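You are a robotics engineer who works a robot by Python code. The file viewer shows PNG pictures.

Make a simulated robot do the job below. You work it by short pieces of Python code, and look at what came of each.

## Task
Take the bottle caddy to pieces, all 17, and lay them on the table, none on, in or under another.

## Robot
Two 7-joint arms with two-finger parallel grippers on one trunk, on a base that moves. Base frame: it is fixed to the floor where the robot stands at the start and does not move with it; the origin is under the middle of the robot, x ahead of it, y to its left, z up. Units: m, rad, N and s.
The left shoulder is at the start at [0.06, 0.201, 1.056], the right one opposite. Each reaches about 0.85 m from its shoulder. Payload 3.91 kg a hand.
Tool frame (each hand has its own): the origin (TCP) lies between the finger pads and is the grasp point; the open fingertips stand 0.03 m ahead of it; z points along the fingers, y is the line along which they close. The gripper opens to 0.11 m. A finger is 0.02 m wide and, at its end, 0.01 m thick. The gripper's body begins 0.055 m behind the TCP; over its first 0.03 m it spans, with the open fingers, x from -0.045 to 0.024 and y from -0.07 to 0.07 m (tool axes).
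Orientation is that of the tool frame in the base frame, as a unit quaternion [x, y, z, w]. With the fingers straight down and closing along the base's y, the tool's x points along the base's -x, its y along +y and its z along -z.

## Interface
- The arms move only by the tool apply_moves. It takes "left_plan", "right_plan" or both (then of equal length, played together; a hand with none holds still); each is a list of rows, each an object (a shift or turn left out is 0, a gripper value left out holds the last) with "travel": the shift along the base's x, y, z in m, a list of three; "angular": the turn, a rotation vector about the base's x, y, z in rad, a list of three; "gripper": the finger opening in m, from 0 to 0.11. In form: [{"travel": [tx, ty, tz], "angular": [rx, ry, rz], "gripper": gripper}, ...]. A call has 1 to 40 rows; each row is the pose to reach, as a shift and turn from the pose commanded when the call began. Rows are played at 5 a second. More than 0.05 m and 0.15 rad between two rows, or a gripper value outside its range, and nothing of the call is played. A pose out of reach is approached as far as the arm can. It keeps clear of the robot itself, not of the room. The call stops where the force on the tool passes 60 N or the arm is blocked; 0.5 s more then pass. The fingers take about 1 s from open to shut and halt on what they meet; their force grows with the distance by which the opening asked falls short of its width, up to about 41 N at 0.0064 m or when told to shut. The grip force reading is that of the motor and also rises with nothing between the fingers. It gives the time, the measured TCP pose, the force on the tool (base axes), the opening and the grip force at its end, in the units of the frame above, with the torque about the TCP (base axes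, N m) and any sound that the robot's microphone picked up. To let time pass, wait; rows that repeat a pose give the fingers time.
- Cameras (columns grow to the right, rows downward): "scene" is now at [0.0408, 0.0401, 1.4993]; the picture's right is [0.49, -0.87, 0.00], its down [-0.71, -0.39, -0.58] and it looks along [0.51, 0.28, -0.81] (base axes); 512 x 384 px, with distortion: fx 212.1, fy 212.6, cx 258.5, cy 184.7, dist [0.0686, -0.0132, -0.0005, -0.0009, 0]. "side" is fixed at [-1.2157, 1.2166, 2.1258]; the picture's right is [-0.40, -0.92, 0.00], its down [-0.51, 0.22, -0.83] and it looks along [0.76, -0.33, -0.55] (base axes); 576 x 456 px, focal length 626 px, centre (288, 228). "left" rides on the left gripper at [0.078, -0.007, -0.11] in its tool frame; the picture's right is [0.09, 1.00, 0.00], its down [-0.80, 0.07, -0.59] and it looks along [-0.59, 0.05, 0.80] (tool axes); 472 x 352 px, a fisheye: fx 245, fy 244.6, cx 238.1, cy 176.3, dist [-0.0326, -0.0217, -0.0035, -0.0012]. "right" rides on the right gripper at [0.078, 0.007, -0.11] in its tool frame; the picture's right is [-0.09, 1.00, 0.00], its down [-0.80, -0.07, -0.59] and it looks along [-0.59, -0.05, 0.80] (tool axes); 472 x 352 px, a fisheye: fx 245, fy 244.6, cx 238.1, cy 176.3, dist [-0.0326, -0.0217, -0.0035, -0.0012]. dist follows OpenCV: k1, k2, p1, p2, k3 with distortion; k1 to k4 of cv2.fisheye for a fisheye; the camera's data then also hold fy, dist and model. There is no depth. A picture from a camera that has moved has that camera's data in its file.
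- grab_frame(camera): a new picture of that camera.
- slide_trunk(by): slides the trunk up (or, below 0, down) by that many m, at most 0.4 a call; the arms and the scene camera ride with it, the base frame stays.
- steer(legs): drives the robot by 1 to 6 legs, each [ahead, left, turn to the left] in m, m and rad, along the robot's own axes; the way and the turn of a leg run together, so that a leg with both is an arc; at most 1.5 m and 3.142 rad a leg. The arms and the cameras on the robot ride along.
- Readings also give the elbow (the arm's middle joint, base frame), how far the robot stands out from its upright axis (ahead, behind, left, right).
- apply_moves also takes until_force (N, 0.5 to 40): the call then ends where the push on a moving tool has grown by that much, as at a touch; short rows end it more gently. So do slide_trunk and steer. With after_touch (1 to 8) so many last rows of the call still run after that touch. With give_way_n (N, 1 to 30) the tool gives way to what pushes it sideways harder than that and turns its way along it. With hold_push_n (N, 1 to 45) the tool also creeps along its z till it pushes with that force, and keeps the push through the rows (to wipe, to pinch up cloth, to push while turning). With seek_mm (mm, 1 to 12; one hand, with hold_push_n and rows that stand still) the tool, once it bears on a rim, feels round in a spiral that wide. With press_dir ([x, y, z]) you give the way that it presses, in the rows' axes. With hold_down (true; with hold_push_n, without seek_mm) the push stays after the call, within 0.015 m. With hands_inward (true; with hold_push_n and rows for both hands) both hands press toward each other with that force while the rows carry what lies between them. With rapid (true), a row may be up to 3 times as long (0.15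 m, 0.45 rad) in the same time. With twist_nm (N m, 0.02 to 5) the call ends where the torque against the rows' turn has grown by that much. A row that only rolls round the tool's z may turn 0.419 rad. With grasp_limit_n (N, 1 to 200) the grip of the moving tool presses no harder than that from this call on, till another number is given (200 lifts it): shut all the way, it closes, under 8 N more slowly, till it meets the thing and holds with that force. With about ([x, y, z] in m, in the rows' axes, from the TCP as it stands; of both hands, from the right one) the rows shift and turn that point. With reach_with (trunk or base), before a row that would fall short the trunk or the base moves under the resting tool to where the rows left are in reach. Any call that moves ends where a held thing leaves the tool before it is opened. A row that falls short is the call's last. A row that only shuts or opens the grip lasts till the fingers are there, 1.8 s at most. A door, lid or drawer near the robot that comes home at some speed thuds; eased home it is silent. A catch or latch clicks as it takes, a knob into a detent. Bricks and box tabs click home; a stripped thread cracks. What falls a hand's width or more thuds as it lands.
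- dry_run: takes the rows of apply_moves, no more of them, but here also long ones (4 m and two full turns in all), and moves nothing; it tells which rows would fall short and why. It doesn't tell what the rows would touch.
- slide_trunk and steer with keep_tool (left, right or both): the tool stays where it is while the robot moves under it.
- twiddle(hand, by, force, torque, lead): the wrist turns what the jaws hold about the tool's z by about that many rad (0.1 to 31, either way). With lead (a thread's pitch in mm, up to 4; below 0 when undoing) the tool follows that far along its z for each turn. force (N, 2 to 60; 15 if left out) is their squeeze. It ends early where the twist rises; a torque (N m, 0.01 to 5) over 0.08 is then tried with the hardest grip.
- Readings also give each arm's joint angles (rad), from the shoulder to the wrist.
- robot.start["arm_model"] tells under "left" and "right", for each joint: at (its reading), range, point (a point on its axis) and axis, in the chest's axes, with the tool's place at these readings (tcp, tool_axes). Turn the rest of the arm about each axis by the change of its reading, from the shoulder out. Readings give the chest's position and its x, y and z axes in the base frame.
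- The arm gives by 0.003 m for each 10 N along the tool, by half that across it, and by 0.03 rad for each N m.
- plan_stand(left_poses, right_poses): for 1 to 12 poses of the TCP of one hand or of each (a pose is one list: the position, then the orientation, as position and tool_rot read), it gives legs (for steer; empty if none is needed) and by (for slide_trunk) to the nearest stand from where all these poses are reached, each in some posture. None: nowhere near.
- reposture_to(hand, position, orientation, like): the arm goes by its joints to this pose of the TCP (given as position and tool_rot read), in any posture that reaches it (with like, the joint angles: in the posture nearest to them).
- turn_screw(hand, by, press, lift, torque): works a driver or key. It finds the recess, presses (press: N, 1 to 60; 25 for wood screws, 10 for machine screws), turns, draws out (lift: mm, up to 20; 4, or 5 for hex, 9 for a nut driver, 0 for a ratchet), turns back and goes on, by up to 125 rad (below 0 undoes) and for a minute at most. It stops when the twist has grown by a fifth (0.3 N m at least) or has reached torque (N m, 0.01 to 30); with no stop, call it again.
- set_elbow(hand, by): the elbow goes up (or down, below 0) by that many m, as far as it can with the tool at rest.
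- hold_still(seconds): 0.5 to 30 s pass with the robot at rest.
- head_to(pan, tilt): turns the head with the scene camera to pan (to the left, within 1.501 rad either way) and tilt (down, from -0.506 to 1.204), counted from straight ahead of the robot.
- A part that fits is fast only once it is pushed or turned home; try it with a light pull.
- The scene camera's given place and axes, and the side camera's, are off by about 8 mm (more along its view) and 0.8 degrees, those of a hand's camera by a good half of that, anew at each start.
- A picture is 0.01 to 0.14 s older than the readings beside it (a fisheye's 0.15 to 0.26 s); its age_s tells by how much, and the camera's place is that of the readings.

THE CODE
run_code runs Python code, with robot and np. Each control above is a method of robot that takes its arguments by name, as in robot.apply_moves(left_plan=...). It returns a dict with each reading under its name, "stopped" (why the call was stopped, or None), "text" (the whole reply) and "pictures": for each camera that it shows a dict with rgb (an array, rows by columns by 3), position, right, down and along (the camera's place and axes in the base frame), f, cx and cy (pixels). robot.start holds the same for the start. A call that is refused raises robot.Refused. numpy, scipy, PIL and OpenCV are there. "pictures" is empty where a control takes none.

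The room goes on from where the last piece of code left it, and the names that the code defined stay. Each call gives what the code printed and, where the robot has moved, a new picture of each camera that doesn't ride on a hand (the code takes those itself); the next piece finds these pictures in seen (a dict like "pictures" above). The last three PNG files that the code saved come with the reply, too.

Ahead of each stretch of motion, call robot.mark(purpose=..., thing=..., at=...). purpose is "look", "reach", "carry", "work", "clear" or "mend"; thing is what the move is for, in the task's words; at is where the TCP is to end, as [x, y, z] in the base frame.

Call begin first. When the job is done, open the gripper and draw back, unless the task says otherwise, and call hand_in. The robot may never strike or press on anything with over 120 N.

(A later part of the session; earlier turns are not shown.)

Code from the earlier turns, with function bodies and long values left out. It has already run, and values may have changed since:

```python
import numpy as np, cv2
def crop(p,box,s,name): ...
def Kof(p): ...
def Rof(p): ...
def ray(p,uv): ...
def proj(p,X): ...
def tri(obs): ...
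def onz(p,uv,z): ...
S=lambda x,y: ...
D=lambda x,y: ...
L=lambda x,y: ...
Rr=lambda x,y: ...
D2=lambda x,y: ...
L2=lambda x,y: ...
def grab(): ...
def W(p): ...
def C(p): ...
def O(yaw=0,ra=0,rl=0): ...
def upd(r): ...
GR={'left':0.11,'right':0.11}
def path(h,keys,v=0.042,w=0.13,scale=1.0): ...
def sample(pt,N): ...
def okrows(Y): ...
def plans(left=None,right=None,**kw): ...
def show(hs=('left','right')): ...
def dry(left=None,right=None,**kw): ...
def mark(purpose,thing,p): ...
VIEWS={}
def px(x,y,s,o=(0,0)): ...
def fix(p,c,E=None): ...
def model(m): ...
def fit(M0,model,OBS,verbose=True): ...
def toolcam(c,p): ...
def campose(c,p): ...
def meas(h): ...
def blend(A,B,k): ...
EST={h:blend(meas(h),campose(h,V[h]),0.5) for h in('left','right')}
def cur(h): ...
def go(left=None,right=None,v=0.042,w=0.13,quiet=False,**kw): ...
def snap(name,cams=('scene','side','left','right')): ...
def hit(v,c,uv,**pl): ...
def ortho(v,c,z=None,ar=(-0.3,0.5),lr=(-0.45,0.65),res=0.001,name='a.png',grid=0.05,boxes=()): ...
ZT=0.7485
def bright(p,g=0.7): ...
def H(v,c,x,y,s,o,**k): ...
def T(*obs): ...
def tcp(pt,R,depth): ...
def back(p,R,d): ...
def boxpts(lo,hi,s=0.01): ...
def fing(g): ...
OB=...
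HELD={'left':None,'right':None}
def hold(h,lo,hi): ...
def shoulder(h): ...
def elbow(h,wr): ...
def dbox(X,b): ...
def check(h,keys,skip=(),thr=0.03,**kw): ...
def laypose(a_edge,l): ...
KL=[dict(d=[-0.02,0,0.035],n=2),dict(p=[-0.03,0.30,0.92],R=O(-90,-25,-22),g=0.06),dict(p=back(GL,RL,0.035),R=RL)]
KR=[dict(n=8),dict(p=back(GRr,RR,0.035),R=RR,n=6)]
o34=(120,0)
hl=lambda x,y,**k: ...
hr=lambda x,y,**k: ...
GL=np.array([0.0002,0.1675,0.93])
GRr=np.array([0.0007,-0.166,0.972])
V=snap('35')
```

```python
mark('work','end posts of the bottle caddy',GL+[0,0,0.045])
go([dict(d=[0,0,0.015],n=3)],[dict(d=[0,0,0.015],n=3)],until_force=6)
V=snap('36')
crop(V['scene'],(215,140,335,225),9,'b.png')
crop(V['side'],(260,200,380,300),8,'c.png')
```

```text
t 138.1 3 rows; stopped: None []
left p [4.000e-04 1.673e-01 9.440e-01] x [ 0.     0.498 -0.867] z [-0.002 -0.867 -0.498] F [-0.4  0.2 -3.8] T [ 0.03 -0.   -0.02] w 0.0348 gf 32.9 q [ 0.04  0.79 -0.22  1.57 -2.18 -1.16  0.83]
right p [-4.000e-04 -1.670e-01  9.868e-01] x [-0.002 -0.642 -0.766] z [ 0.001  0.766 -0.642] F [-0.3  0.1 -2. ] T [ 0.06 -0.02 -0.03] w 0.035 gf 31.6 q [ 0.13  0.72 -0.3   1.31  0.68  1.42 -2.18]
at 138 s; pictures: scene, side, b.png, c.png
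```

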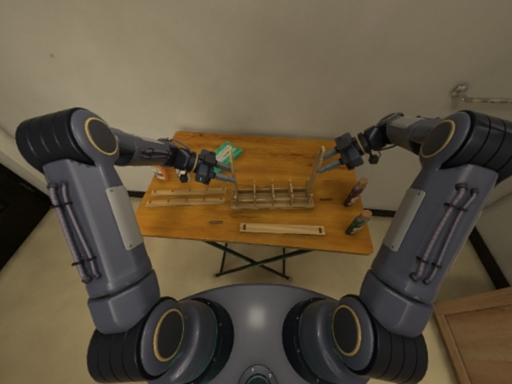

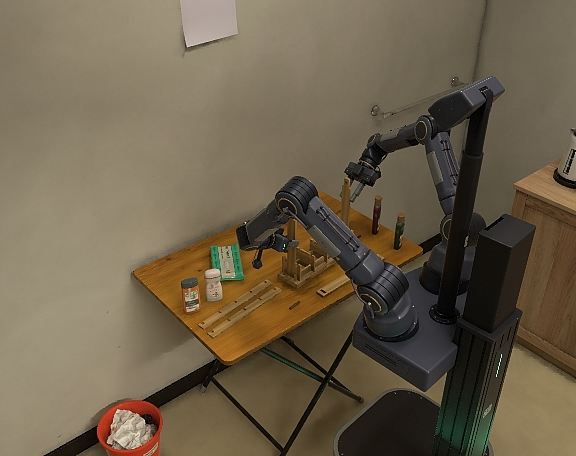

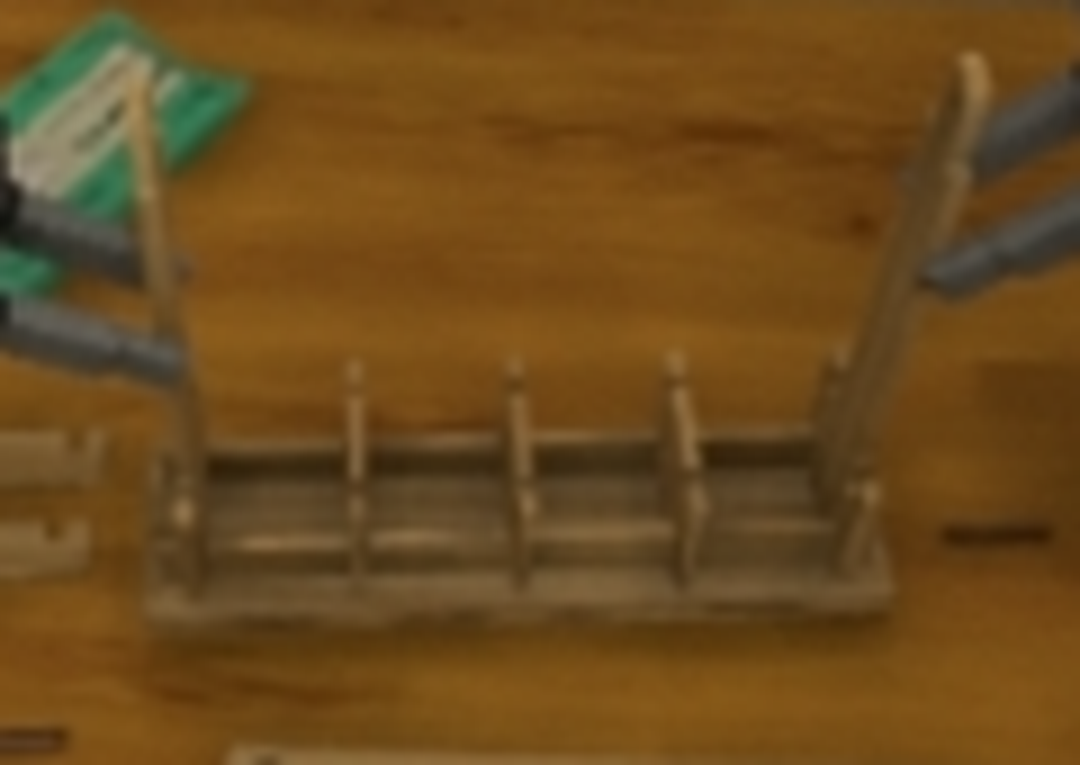

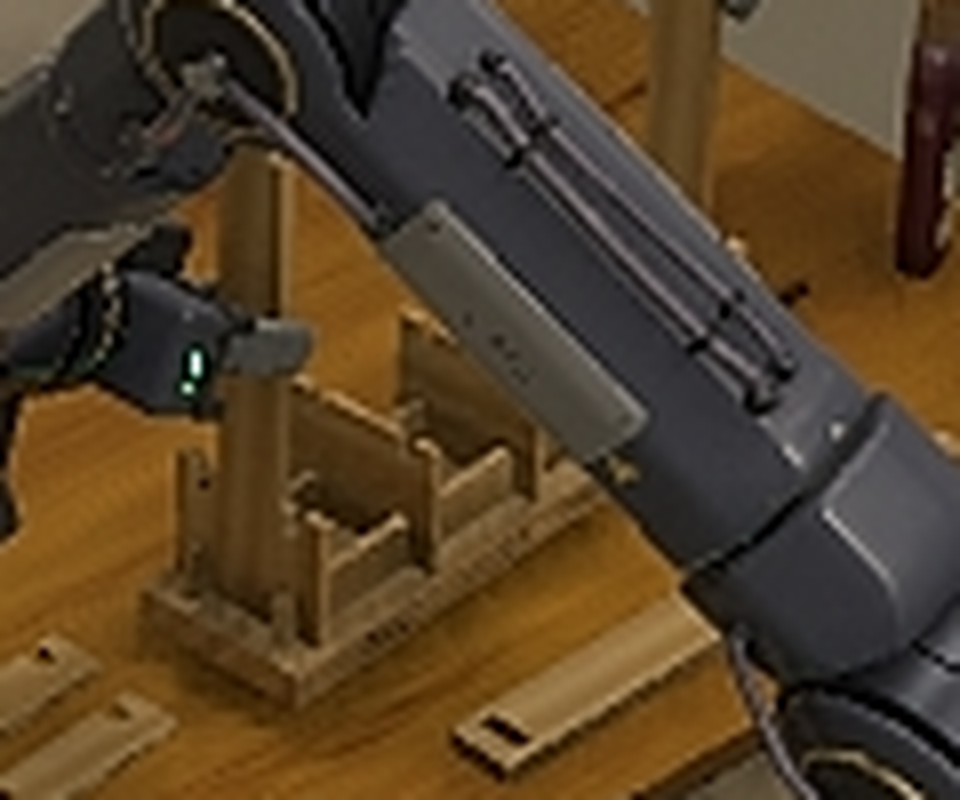

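```python
mark('mend','end posts of the bottle caddy',GL)
go([dict(d=[0,0,-0.0145],n=4)],[dict(d=[0,0,-0.0148],n=4)])
V=snap('37')
crop(bright(VIEWS['8']['right'],0.55),(200,135,290,215),12,'a.png')
crop(bright(VIEWS['11']['right'],0.65),(0,0,160,260),5,'b.png')
crop(bright(VIEWS['36']['side'],0.7),(268,250,328,295),18,'c.png')
```

```text
t 139.2 4 rows; stopped: None []
left p [1.000e-04 1.672e-01 9.292e-01] x [-0.     0.497 -0.868] z [ 0.    -0.868 -0.497] F [ 0.1  0.1 -3.9] T [ 0.1  -0.07  0.08] w 0.0348 gf 32.3 q [ 0.05  0.82 -0.21  1.58 -2.17 -1.14  0.79]
right p [-3.000e-04 -1.671e-01  9.718e-01] x [-0.001 -0.642 -0.767] z [ 0.001  0.767 -0.642] F [ 0.5 -0.9 -1. ] T [0.02 0.02 0.09] w 0.035 gf 31.4 q [ 0.12  0.75 -0.32  1.32  0.7   1.42 -2.22]
at 139 s; pictures: scene, side, a.png, b.png, c.png
```

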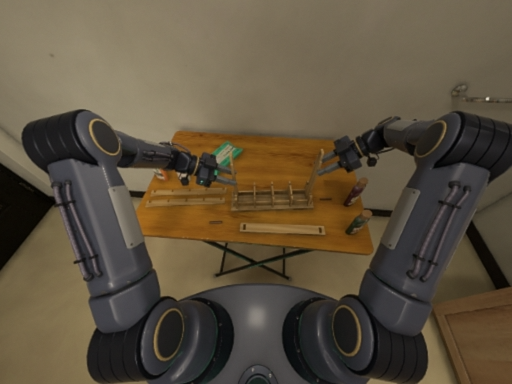

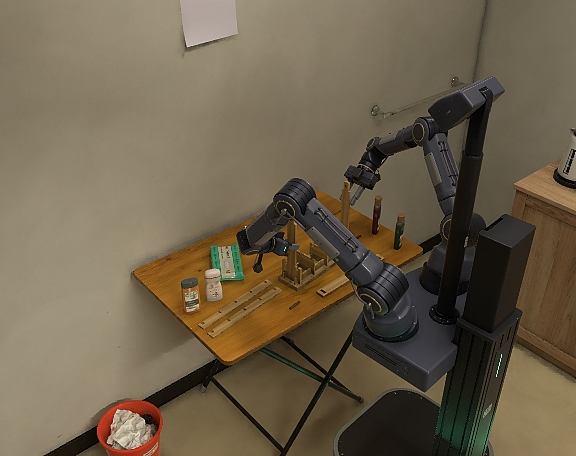

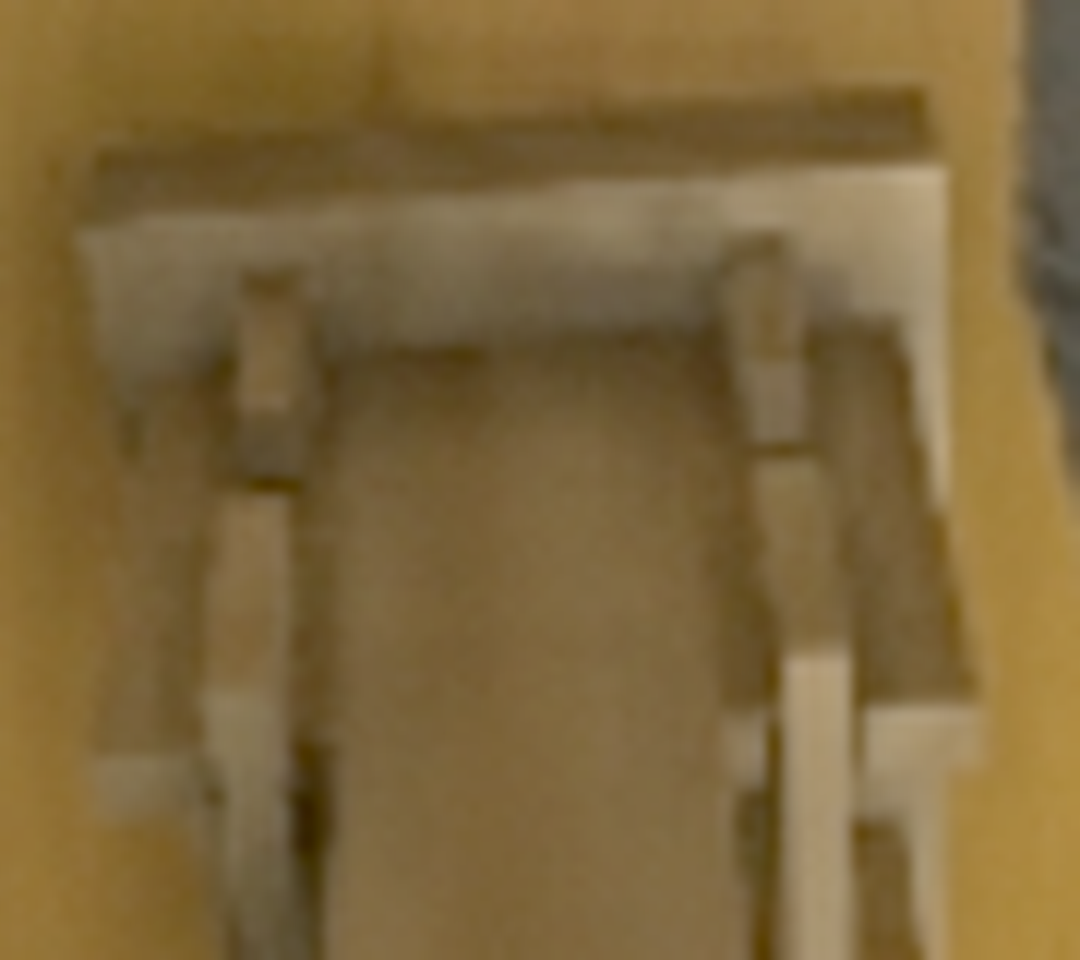

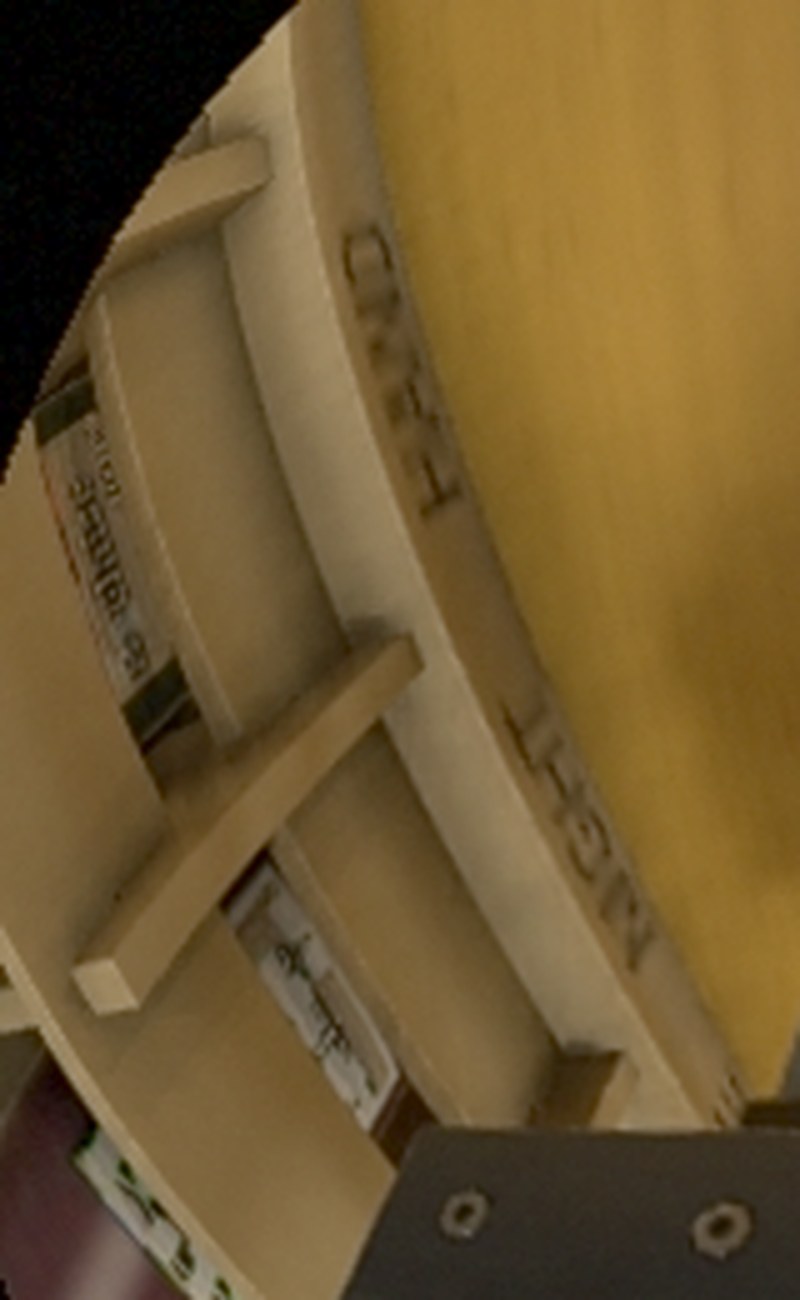

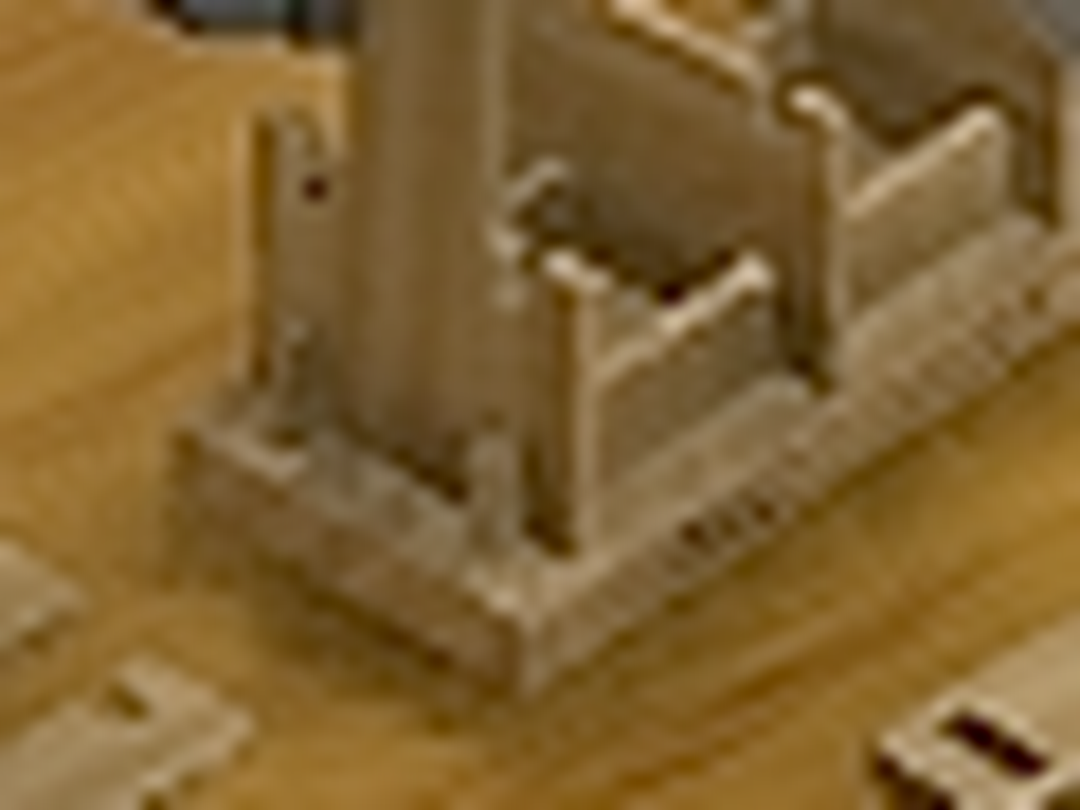

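```python
OB['fence']=([-0.042,-0.15,0.76],[0.045,0.15,0.834])
Rh=O(90,12); Gh=tcp([0.001,0.0722,0.8335],Rh,0.0)
p,R=cur('right'); GR['right']=0.035
KR=[dict(g=0.058,n=2),dict(p=back(p,R,0.04),n=2),dict(p=[-0.115,-0.175,0.98],R=O(90,38),g=0.03),dict(p=[-0.125,-0.02,0.945],R=O(90,22),g=0.005),dict(p=[-0.06,0.058,0.915]),dict(p=Gh+[0,0,0.014],R=Rh,g=0.0)]
KL=[dict(d=[0,0,-0.0008],n=1),dict(n=20)]
check('right',KR); dry(right=KR)
crop(VIEWS['37']['scene'],(215,140,335,225),9,'b.png')
```

```text
right rows~18 maxD 0.530 {'fing-postR': (-0.005, 0.0), 'fing-fence': (0.011, 1.0), 'body-postR': (0.03, 0.0)}
19 rows; every row is in reach
at 139 s; pictures: scene, side, b.png
```

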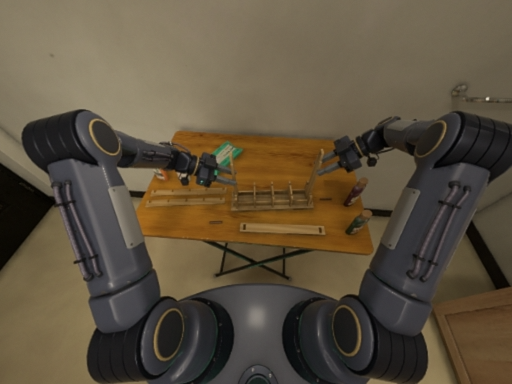

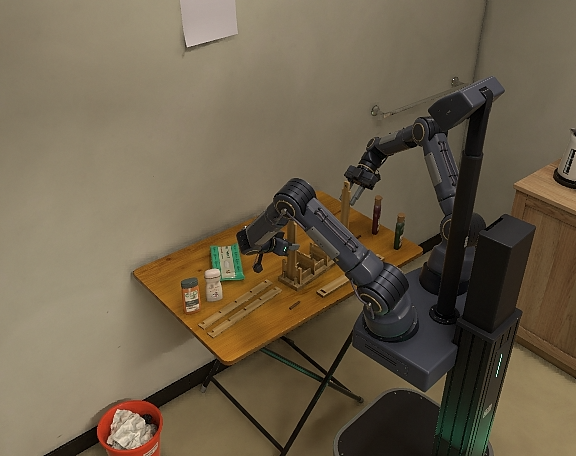

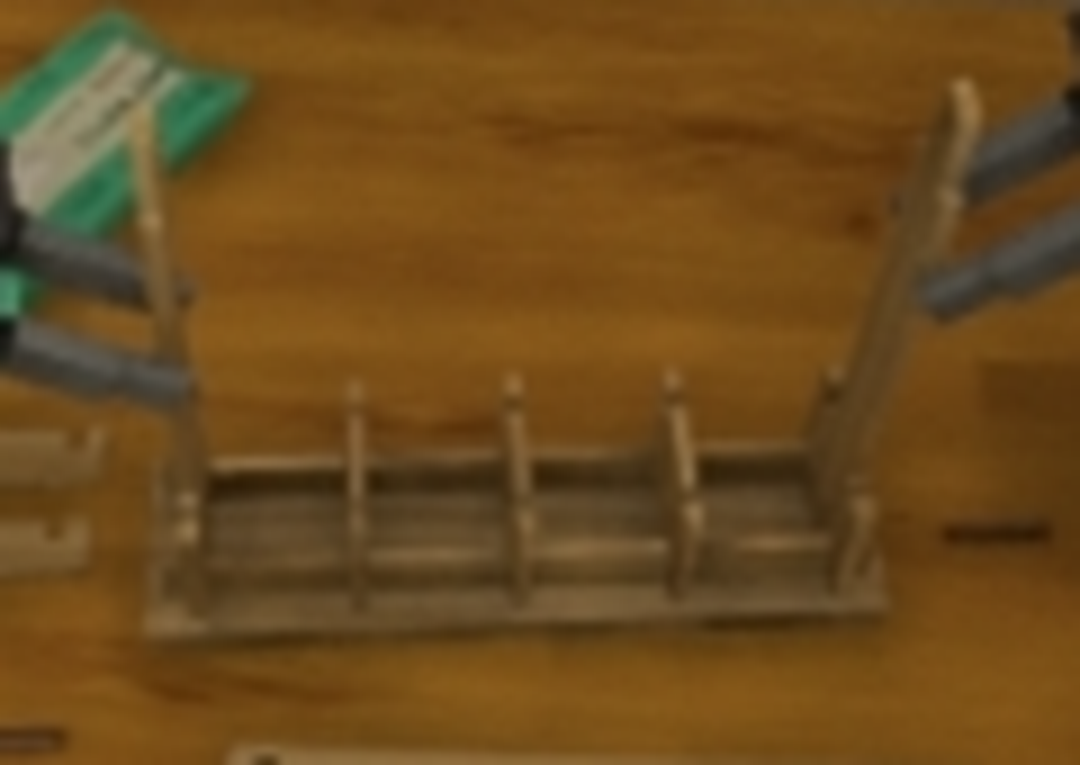

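```python
mark('reach','base of the bottle caddy, to hold it down',Gh)
go([dict(d=[0,0,-0.0009],n=1),dict(n=17)],KR)
V=snap('38')
crop(bright(V['right']),(120,0,360,230),4,'a.png')
crop(V['scene'],(205,120,335,225),8,'b.png')
crop(V['side'],(260,180,380,300),7,'c.png')
```

```text
t 144.9 19 rows; stopped: None []
left p [-1.000e-04  1.679e-01  9.285e-01] x [-0.     0.496 -0.868] z [-0.    -0.868 -0.496] F [-0.  -1.  -3.8] T [-0.   -0.03  0.09] w 0.0348 gf 32.3 q [ 0.05  0.82 -0.21  1.58 -2.17 -1.14  0.79]
right p [0.0011 0.0659 0.8769] x [ 0.001 -0.978 -0.207] z [ 0.001  0.207 -0.978] F [ 0.3  0.1 -0.6] T [0.01 0.01 0.  ] w 0.0 gf 4.9 q [-0.59  1.01 -0.41  1.42  0.29  0.83 -1.47]
at 145 s; pictures: scene, side, a.png, b.png, c.png
```

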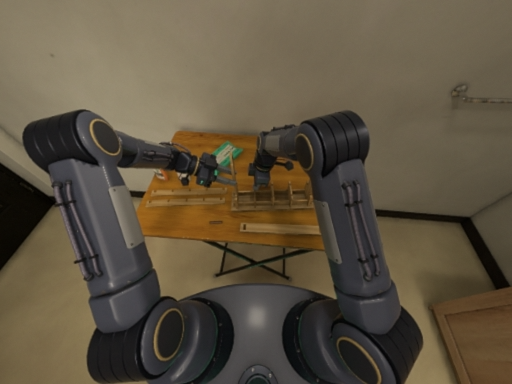

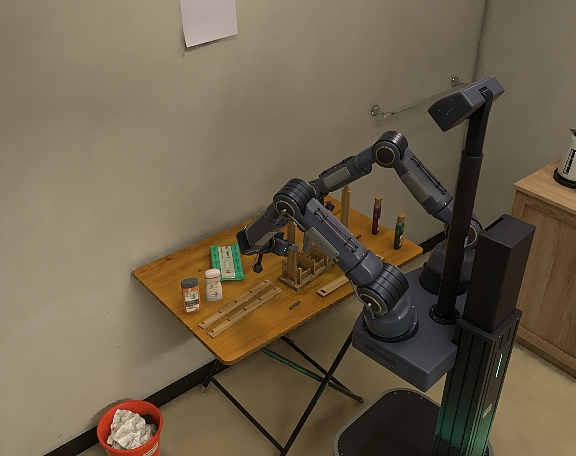

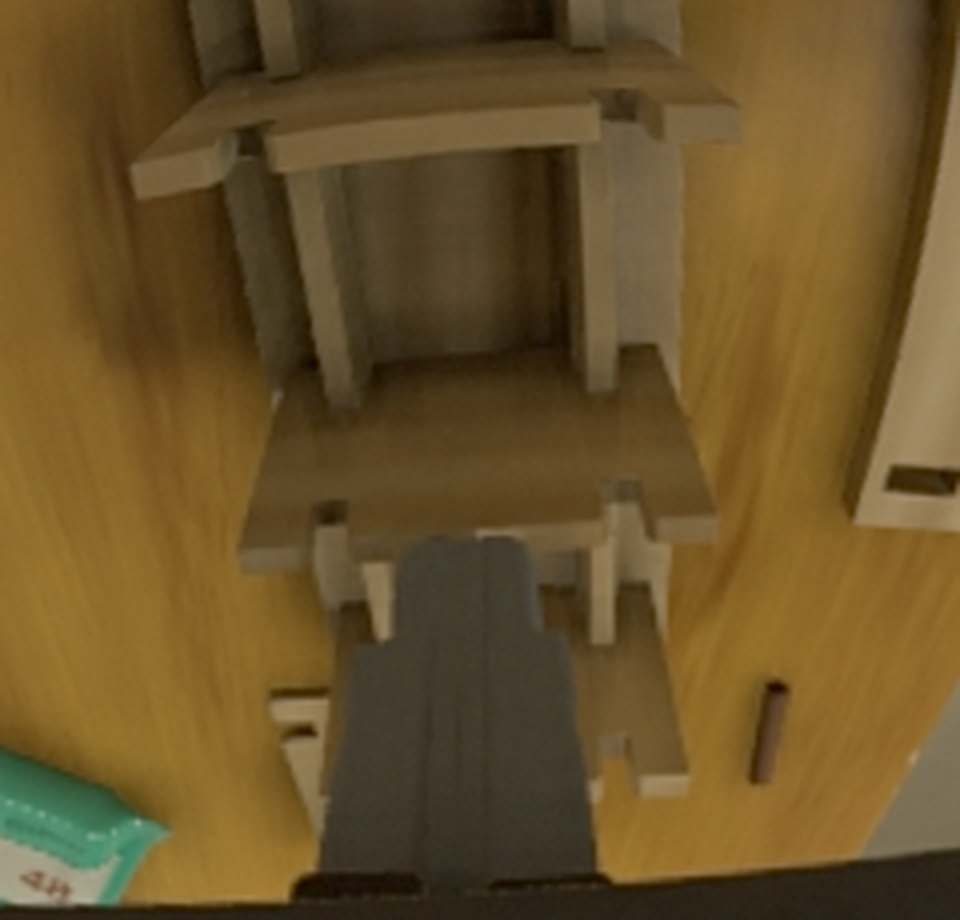

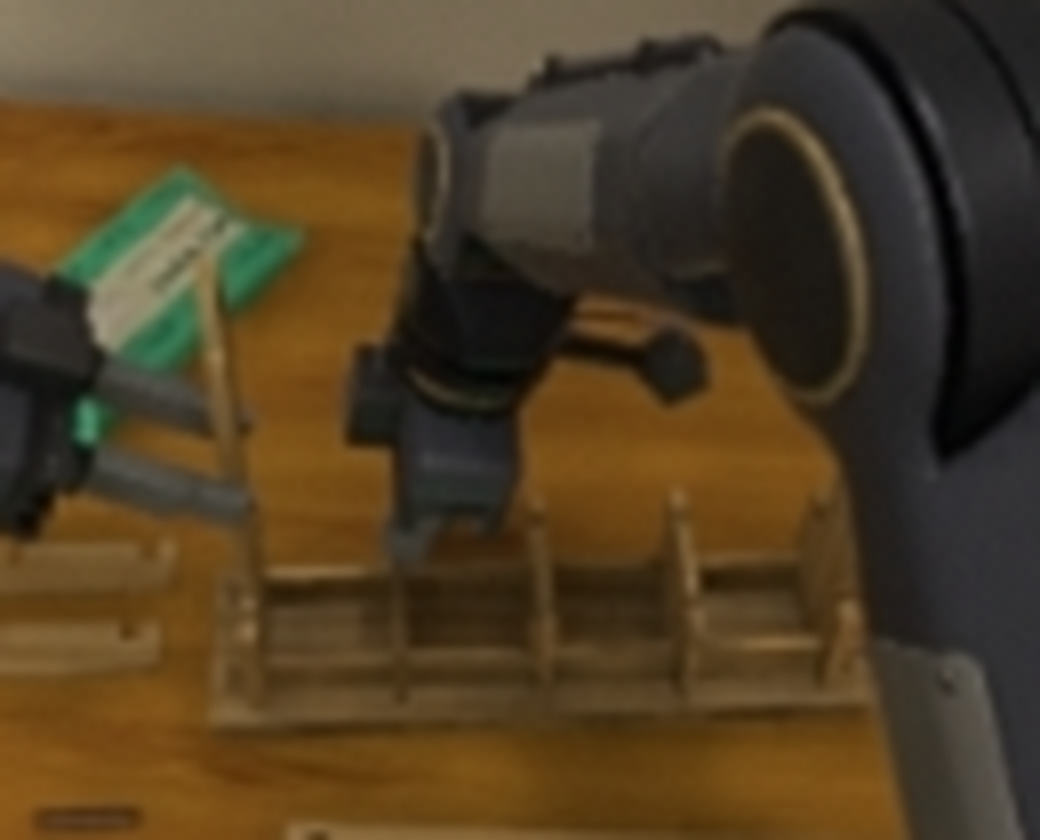

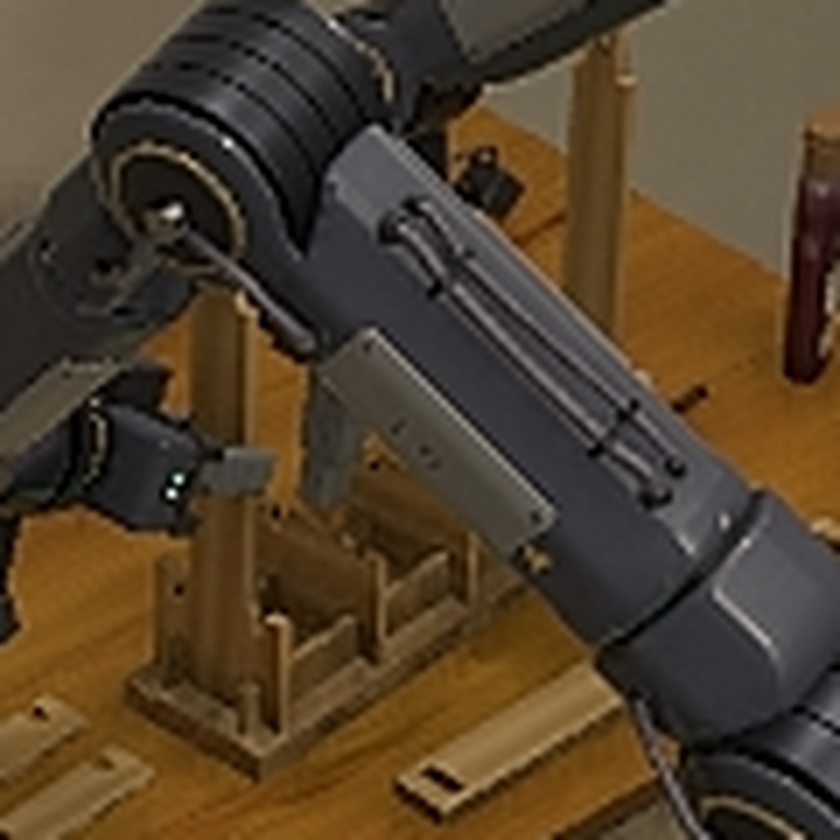

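```python
def shift(v1,v2,c,box):
    a=cv2.cvtColor(VIEWS[v1][c]['rgb'],cv2.COLOR_RGB2GRAY).astype(np.float32); b=cv2.cvtColor(VIEWS[v2][c]['rgb'],cv2.COLOR_RGB2GRAY).astype(np.float32)
    x0,y0,x1,y1=box; M=np.array([[1,0,x0],[0,1,y0]],np.float32)
    try: cc,M=cv2.findTransformECC(a[y0:y1,x0:x1],b,M,cv2.MOTION_TRANSLATION,(3,100,1e-5),None,3)
    except Exception as ex: return None
    return (round(float(M[0,2]-x0),2),round(float(M[1,2]-y0),2),round(cc,3))
for v in('36','37','38'):
    print(v,'side base',shift('35',v,'side',(276,274,312,293)),'side ref',shift('35',v,'side',(180,275,225,315)),'scene baseL',shift('35',v,'scene',(229,203,250,213)),'left: post',shift('35',v,'left',(186,5,218,36)),'left: bottle',shift('35',v,'left',(160,72,190,135)))
hr=lambda x,y,**k:H('38','right',x,y,4,o34,**k)
print([hr(*q,z=0.833) for q in[(240,550),(243,574),(717,516),(716,541),(133,168),(137,198),(738,105),(740,140)]])
crop(bright(V['left']),(120,0,360,230),3,'a.png')
```

```text
36 side base (-0.38, -2.36, 0.752) side ref (0.02, -0.01, 0.998) scene baseL (-0.32, -1.44, 0.922) left: post (-0.04, -0.16, 0.997) left: bottle (0.64, -2.94, 0.942)
37 side base (0.08, -0.05, 0.987) side ref (0.02, -0.01, 0.999) scene baseL (-0.29, -0.01, 0.971) left: post (-0.02, -0.09, 0.997) left: bottle (-0.27, 0.22, 0.993)
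38 side base (0.04, 0.11, 0.986) side ref (0.01, 0.01, 0.998) scene baseL (0.07, -0.04, 0.976) left: post (0.06, -0.37, 0.988) left: bottle (-0.18, 0.02, 0.996)
[array([0.0404, 0.0695, 0.833 ]), array([0.0412, 0.0749, 0.833 ]), array([-0.0408,  0.07  ,  0.833 ]), array([-0.0411,  0.0755,  0.833 ]), array([ 4.04e-02, -5.00e-04,  8.33e-01]), array([0.0409, 0.0042, 0.833 ]), array([-0.041 , -0.0011,  0.833 ]), array([-0.0413,  0.0042,  0.833 ])]
at 145 s; pictures: a.png
```

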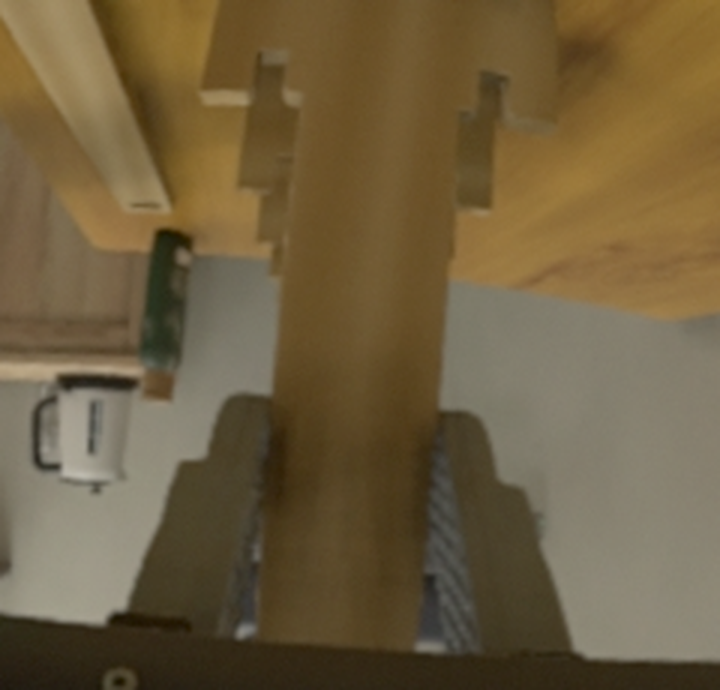

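```python
mark('work','base of the bottle caddy, held down',Gh)
go(right=[dict(p=Gh+[-0.001,0,-0.005],n=3)],until_force=3)
r=go(right=[dict(n=4)],hold_push_n=25,hold_down=True,press_dir=[0,0,-1])
print(r['text']); show()
```

```text
t 146.3 3 rows; stopped: stopped in row 3 (right hand): the force on the tool changed by as much as was asked; the commanded pose now lies on the row's line, as far along as the tool got ["stopped in row 3 (right hand): the force on the tool changed by as much as was asked; the commanded pose now lies on the row's line, as far along as the tool got"]
right p [0.0021 0.0659 0.8628] x [ 0.005 -0.979 -0.205] z [ 0.002  0.205 -0.979] F [-0.5  0.7 -0.1] T [0.03 0.03 0.01] w 0.0 gf 5.6 q [-0.57  1.03 -0.4   1.42  0.29  0.8  -1.48]
t 147.2 4 rows; stopped: None []
right p [0.0021 0.066  0.8627] x [ 0.005 -0.978 -0.208] z [ 0.002  0.208 -0.978] F [-4.2 -2.2 24.9] T [0.13 0.2  0.02] w 0.0 gf 5.0 q [-0.56  1.04 -0.39  1.42  0.3   0.8  -1.48]
time: 147.2
left_position: [0.3653, 0.5417, 0.9283]
left_tool_rot: [0.469, 0.726, -0.273, 0.422]
left_wrist_force: [3.4, 2.0, -5.0]
left_mean force: [2.0, 0.95, -5.77]
left_torque: [0.05, -0.01, 0.04]
left_grip_width: 0.0348
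left_grasp_force: 32.2
left_joint angles: [0.051, 0.827, -0.211, 1.571, -2.169, -1.141, 0.794]
left_elbow: [0.1006, 0.6315, 1.2677]
right_position: [0.41, 0.4489, 0.8624]
right_tool_rot: [0.836, -0.538, -0.09, -0.06]
right_wrist_force: [-2.9, -3.7, 24.9]
right_mean force: [-2.57, -2.37, 17.83]
right_still pressing with: 25
right_torque: [0.04, 0.24, 0.02]
right_grip_width: 0.0
right_grasp_force: 5.0
right_joint angles: [-0.564, 1.038, -0.389, 1.415, 0.295, 0.799, -1.482]
right_elbow: [0.2493, 0.2542, 1.2702]
right joints allow a turn about the tool's z of: [4.887, -2.269]
trunk travel left (down, up): [-0.501, 0.089]
robot x, y, heading: [-0.0764, 0.2513, 0.376]
stands out: [0.584, 0.287, 0.35, 0.296]
chest position: [-0.0768, 0.2489, 1.0558]
chest axes: [[0.9285, 0.3714, -0.0012], [-0.3714, 0.9285, -0.0006], [0.0009, 0.001, 1.0]]
head pan, tilt: [0.002, 0.918]
left p [-2.000e-04  1.684e-01  9.285e-01] x [-0.     0.495 -0.869] z [-0.    -0.869 -0.495] F [ 3.9  0.4 -5. ] T [ 0.04 -0.03  0.04] w 0.0348 gf 32.2 q [ 0.05  0.83 -0.21  1.57 -2.17 -1.14  0.79]
right p [0.0021 0.066  0.8627] x [ 0.005 -0.978 -0.208] z [ 0.002  0.208 -0.978] F [-4.2 -2.2 24.9] T [0.13 0.2  0.02] w 0.0 gf 5.0 q [-0.56  1.04 -0.39  1.42  0.3   0.8  -1.48]
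at 147 s; pictures: scene, side
```

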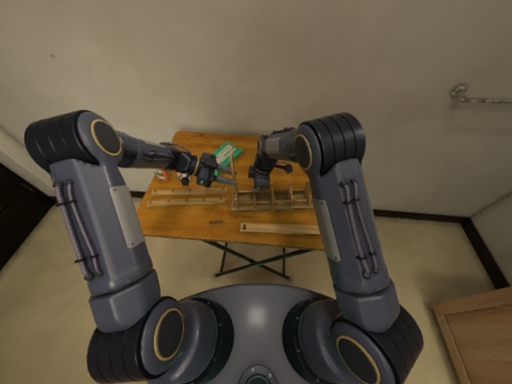

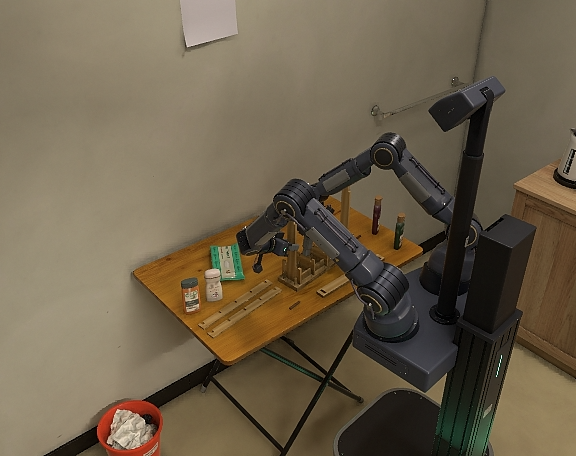

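```python
mark('work','left end post',GL+[0,0,0.045])
r=go([dict(d=[0.0004,0,0.002],n=1),dict(d=[0,0,0.018],n=4)],until_force=15)
show(['right']); print([l for l in r['text'].split('\n') if 'press' in l or 'sound' in l])
V=snap('39')
crop(V['scene'],(205,120,335,225),8,'b.png')
crop(bright(V['side'],0.8),(268,225,338,295),13,'c.png')
crop(bright(V['right']),(120,0,360,230),4,'a.png')
```

```text
t 149.0 5 rows; stopped: None ['heard: pop']
left p [2.000e-04 1.680e-01 9.484e-01] x [-0.     0.495 -0.869] z [ 0.    -0.869 -0.495] F [ 0.2 -0.4 -0.3] T [-0.01 -0.02  0.02] w 0.0348 gf 32.2 q [ 0.03  0.79 -0.22  1.57 -2.18 -1.16  0.84]
right p [0.0022 0.0661 0.8626] x [ 0.005 -0.977 -0.211] z [ 0.002  0.211 -0.977] F [-4.5 -1.4 24.7] T [0.17 0.2  0.03] w 0.0 gf 4.6 q [-0.56  1.04 -0.39  1.41  0.3   0.8  -1.48]
['right_still pressing with: 25']
at 149 s; pictures: scene, side, b.png, c.png, a.png
```

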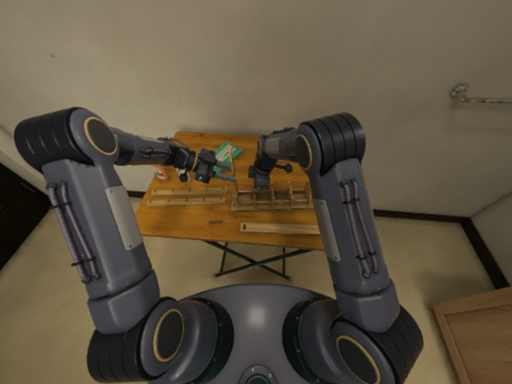

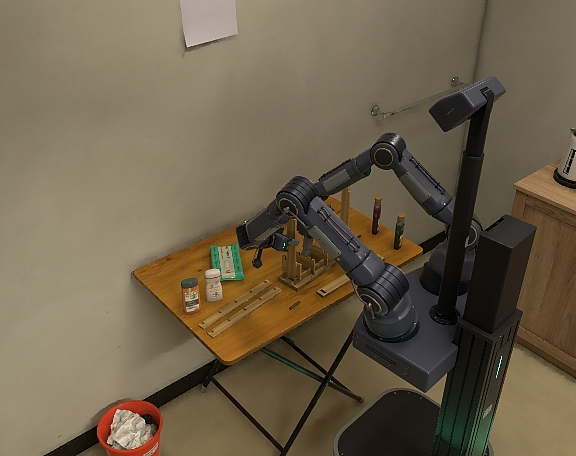

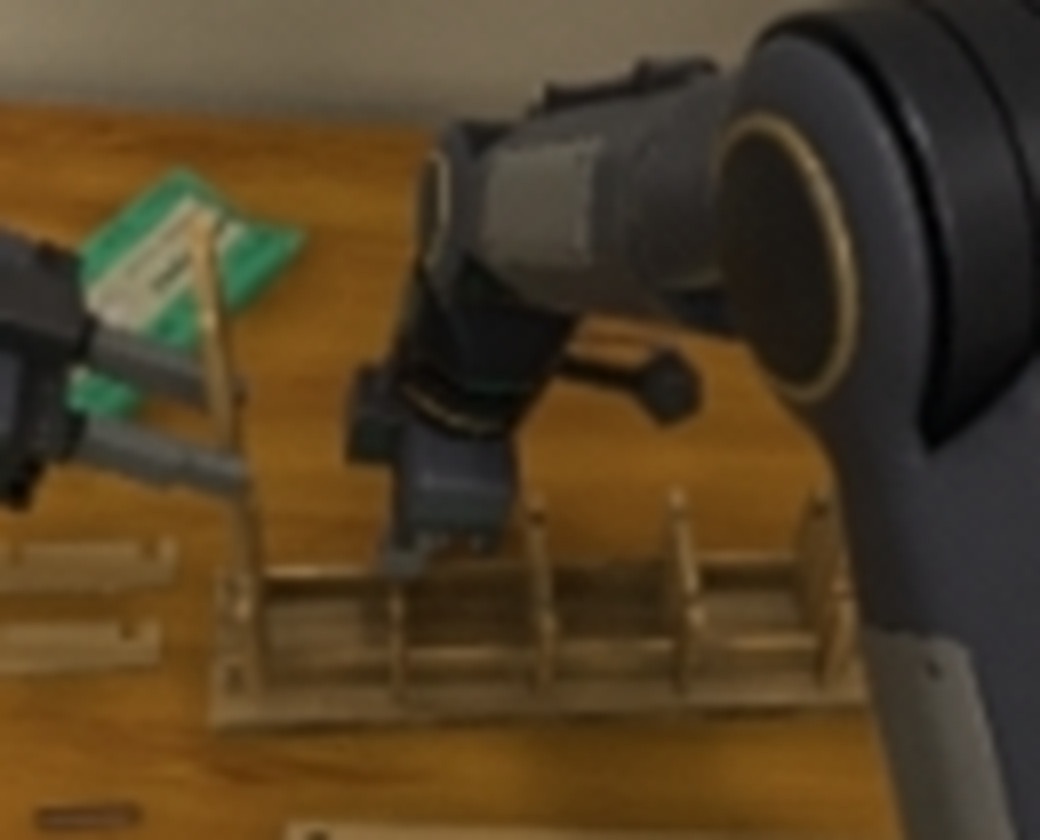

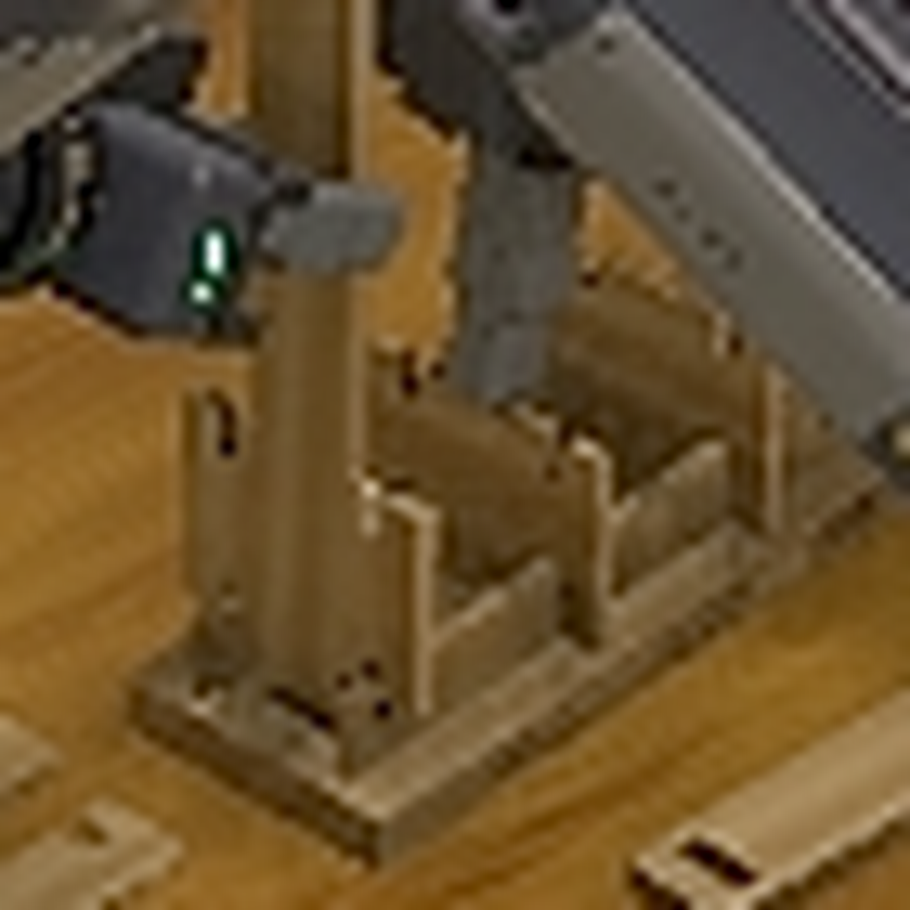

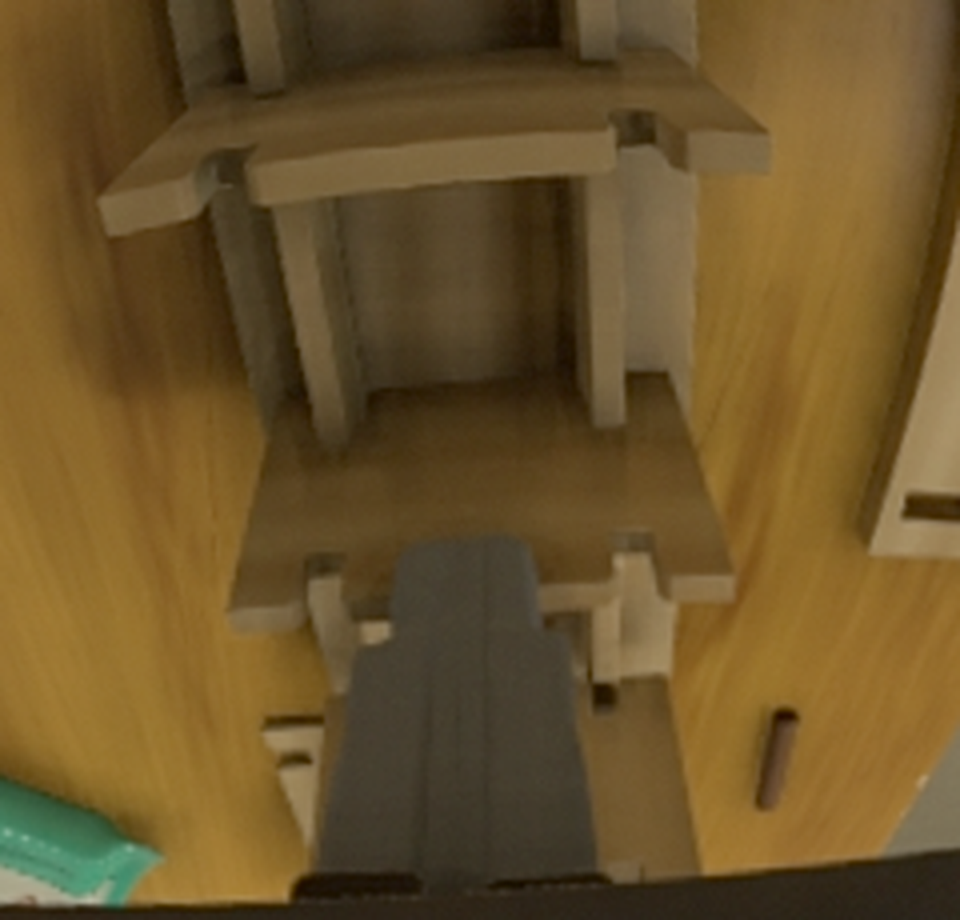

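```python
p,R=cur('left'); dz=p[2]-0.93
def postpts(lc,dz,a0=0.0):
    return np.r_[boxpts([a0-0.042,lc-0.0035,0.7667+dz],[a0+0.042,lc+0.0035,0.833+dz]),boxpts([a0-0.018,lc-0.0035,0.751+dz],[a0+0.018,lc+0.0035,1.038+dz])]
HELD['left']=R.inv().apply(postpts(0.145,dz)-p); del OB['postL']
OB['fence']=([-0.042,-0.15,0.76],[0.045,0.076,0.834]); OB['low']=([-0.03,-0.16,0.76],[0.031,0.16,0.795])
TL=np.array([-0.062,0.345,ZT+0.031])
KL=[dict(d=[0,0,0.028],n=2),dict(p=[-0.025,0.24,0.985],R=O(-90,-40)),dict(p=[-0.06,0.335,0.88],R=O(-90,15)),dict(p=TL+[0,0,0.013],R=O(-90,30))]
RR=O(90,50); GRr=np.array([0.0005,-0.166,0.972])
KR=[dict(n=2),dict(d=[0,-0.003,0.035],n=2),dict(p=[-0.075,0.04,0.925],g=0.01),dict(p=[-0.125,-0.04,0.95],R=O(90,24),g=0.035),dict(p=[-0.115,-0.185,0.985],R=O(90,40),g=0.06),dict(p=back(GRr,RR,0.042),R=RR)]
check('left',KL); check('right',KR); dry(KL,KR)
```

```text
left rows~18 maxD 0.462 {'held-low': (-0.016, 0.04), 'held-base': (0.003, 0.0), 'held-pinL': (0.01, 1.0), 'fing-table': (0.013, 1.0), 'held-table': (0.017, 1.0), 'held-slat2': (0.021, 1.0)}
right rows~18 maxD 0.534 {'fing-fence': (-0.003, 0.0), 'fing-postR': (0.015, 0.89)}
19 rows; every row is in reach
at 149 s; pictures: scene, side
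```

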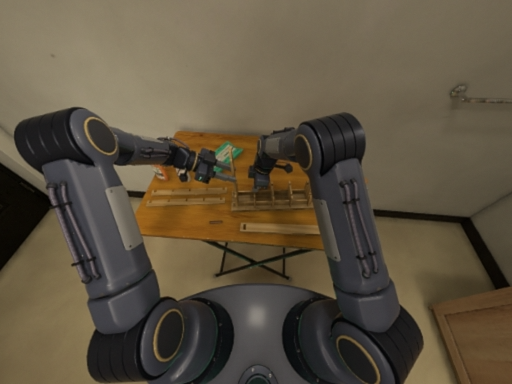

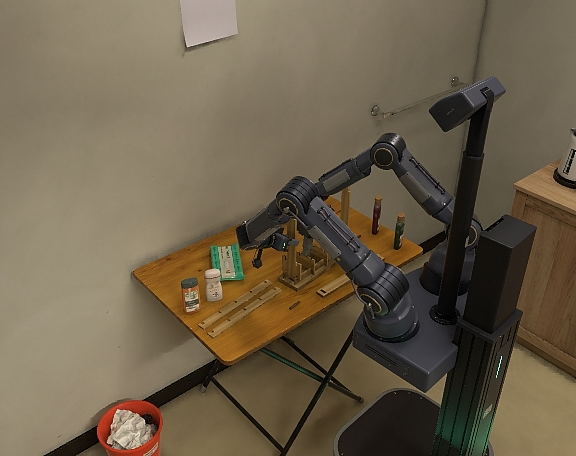

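```python
mark('carry','left end post',TL)
go(KL,KR)
print('right meas',meas('right')[0]); EST['right']=blend(EST['right'],meas('right'),0.5)
V=snap('40')
crop(V['side'],(160,200,380,360),5,'c.png')
crop(V['scene'],(125,140,345,245),5,'b.png')
crop(bright(V['left']),(0,0,472,352),2.2,'a.png')
```

```text
!! right off by [-0.001  -0.0025 -0.0129] 0.007
t 154.2 19 rows; stopped: None []
left p [-0.0614  0.3445  0.7927] x [0.    0.866 0.5  ] z [ 0.001  0.5   -0.866] F [-0.   0.7 -0.2] T [-0.02  0.01  0.03] w 0.0348 gf 33.0 q [-0.77  1.48 -1.18  1.8  -2.47 -0.58  1.22]
right p [-5.000e-04 -2.007e-01  9.861e-01] x [-0.006 -0.643 -0.765] z [-0.003  0.765 -0.643] F [ 1.1  0.2 -0.3] T [-0.03 -0.01  0.  ] w 0.0598 gf 0.0 q [ 0.19  0.74 -0.3   1.24  0.66  1.5  -2.2 ]
right meas [-4.90738173e-04 -2.00706713e-01  9.86100000e-01]
at 154 s; pictures: scene, side, c.png, b.png, a.png
```

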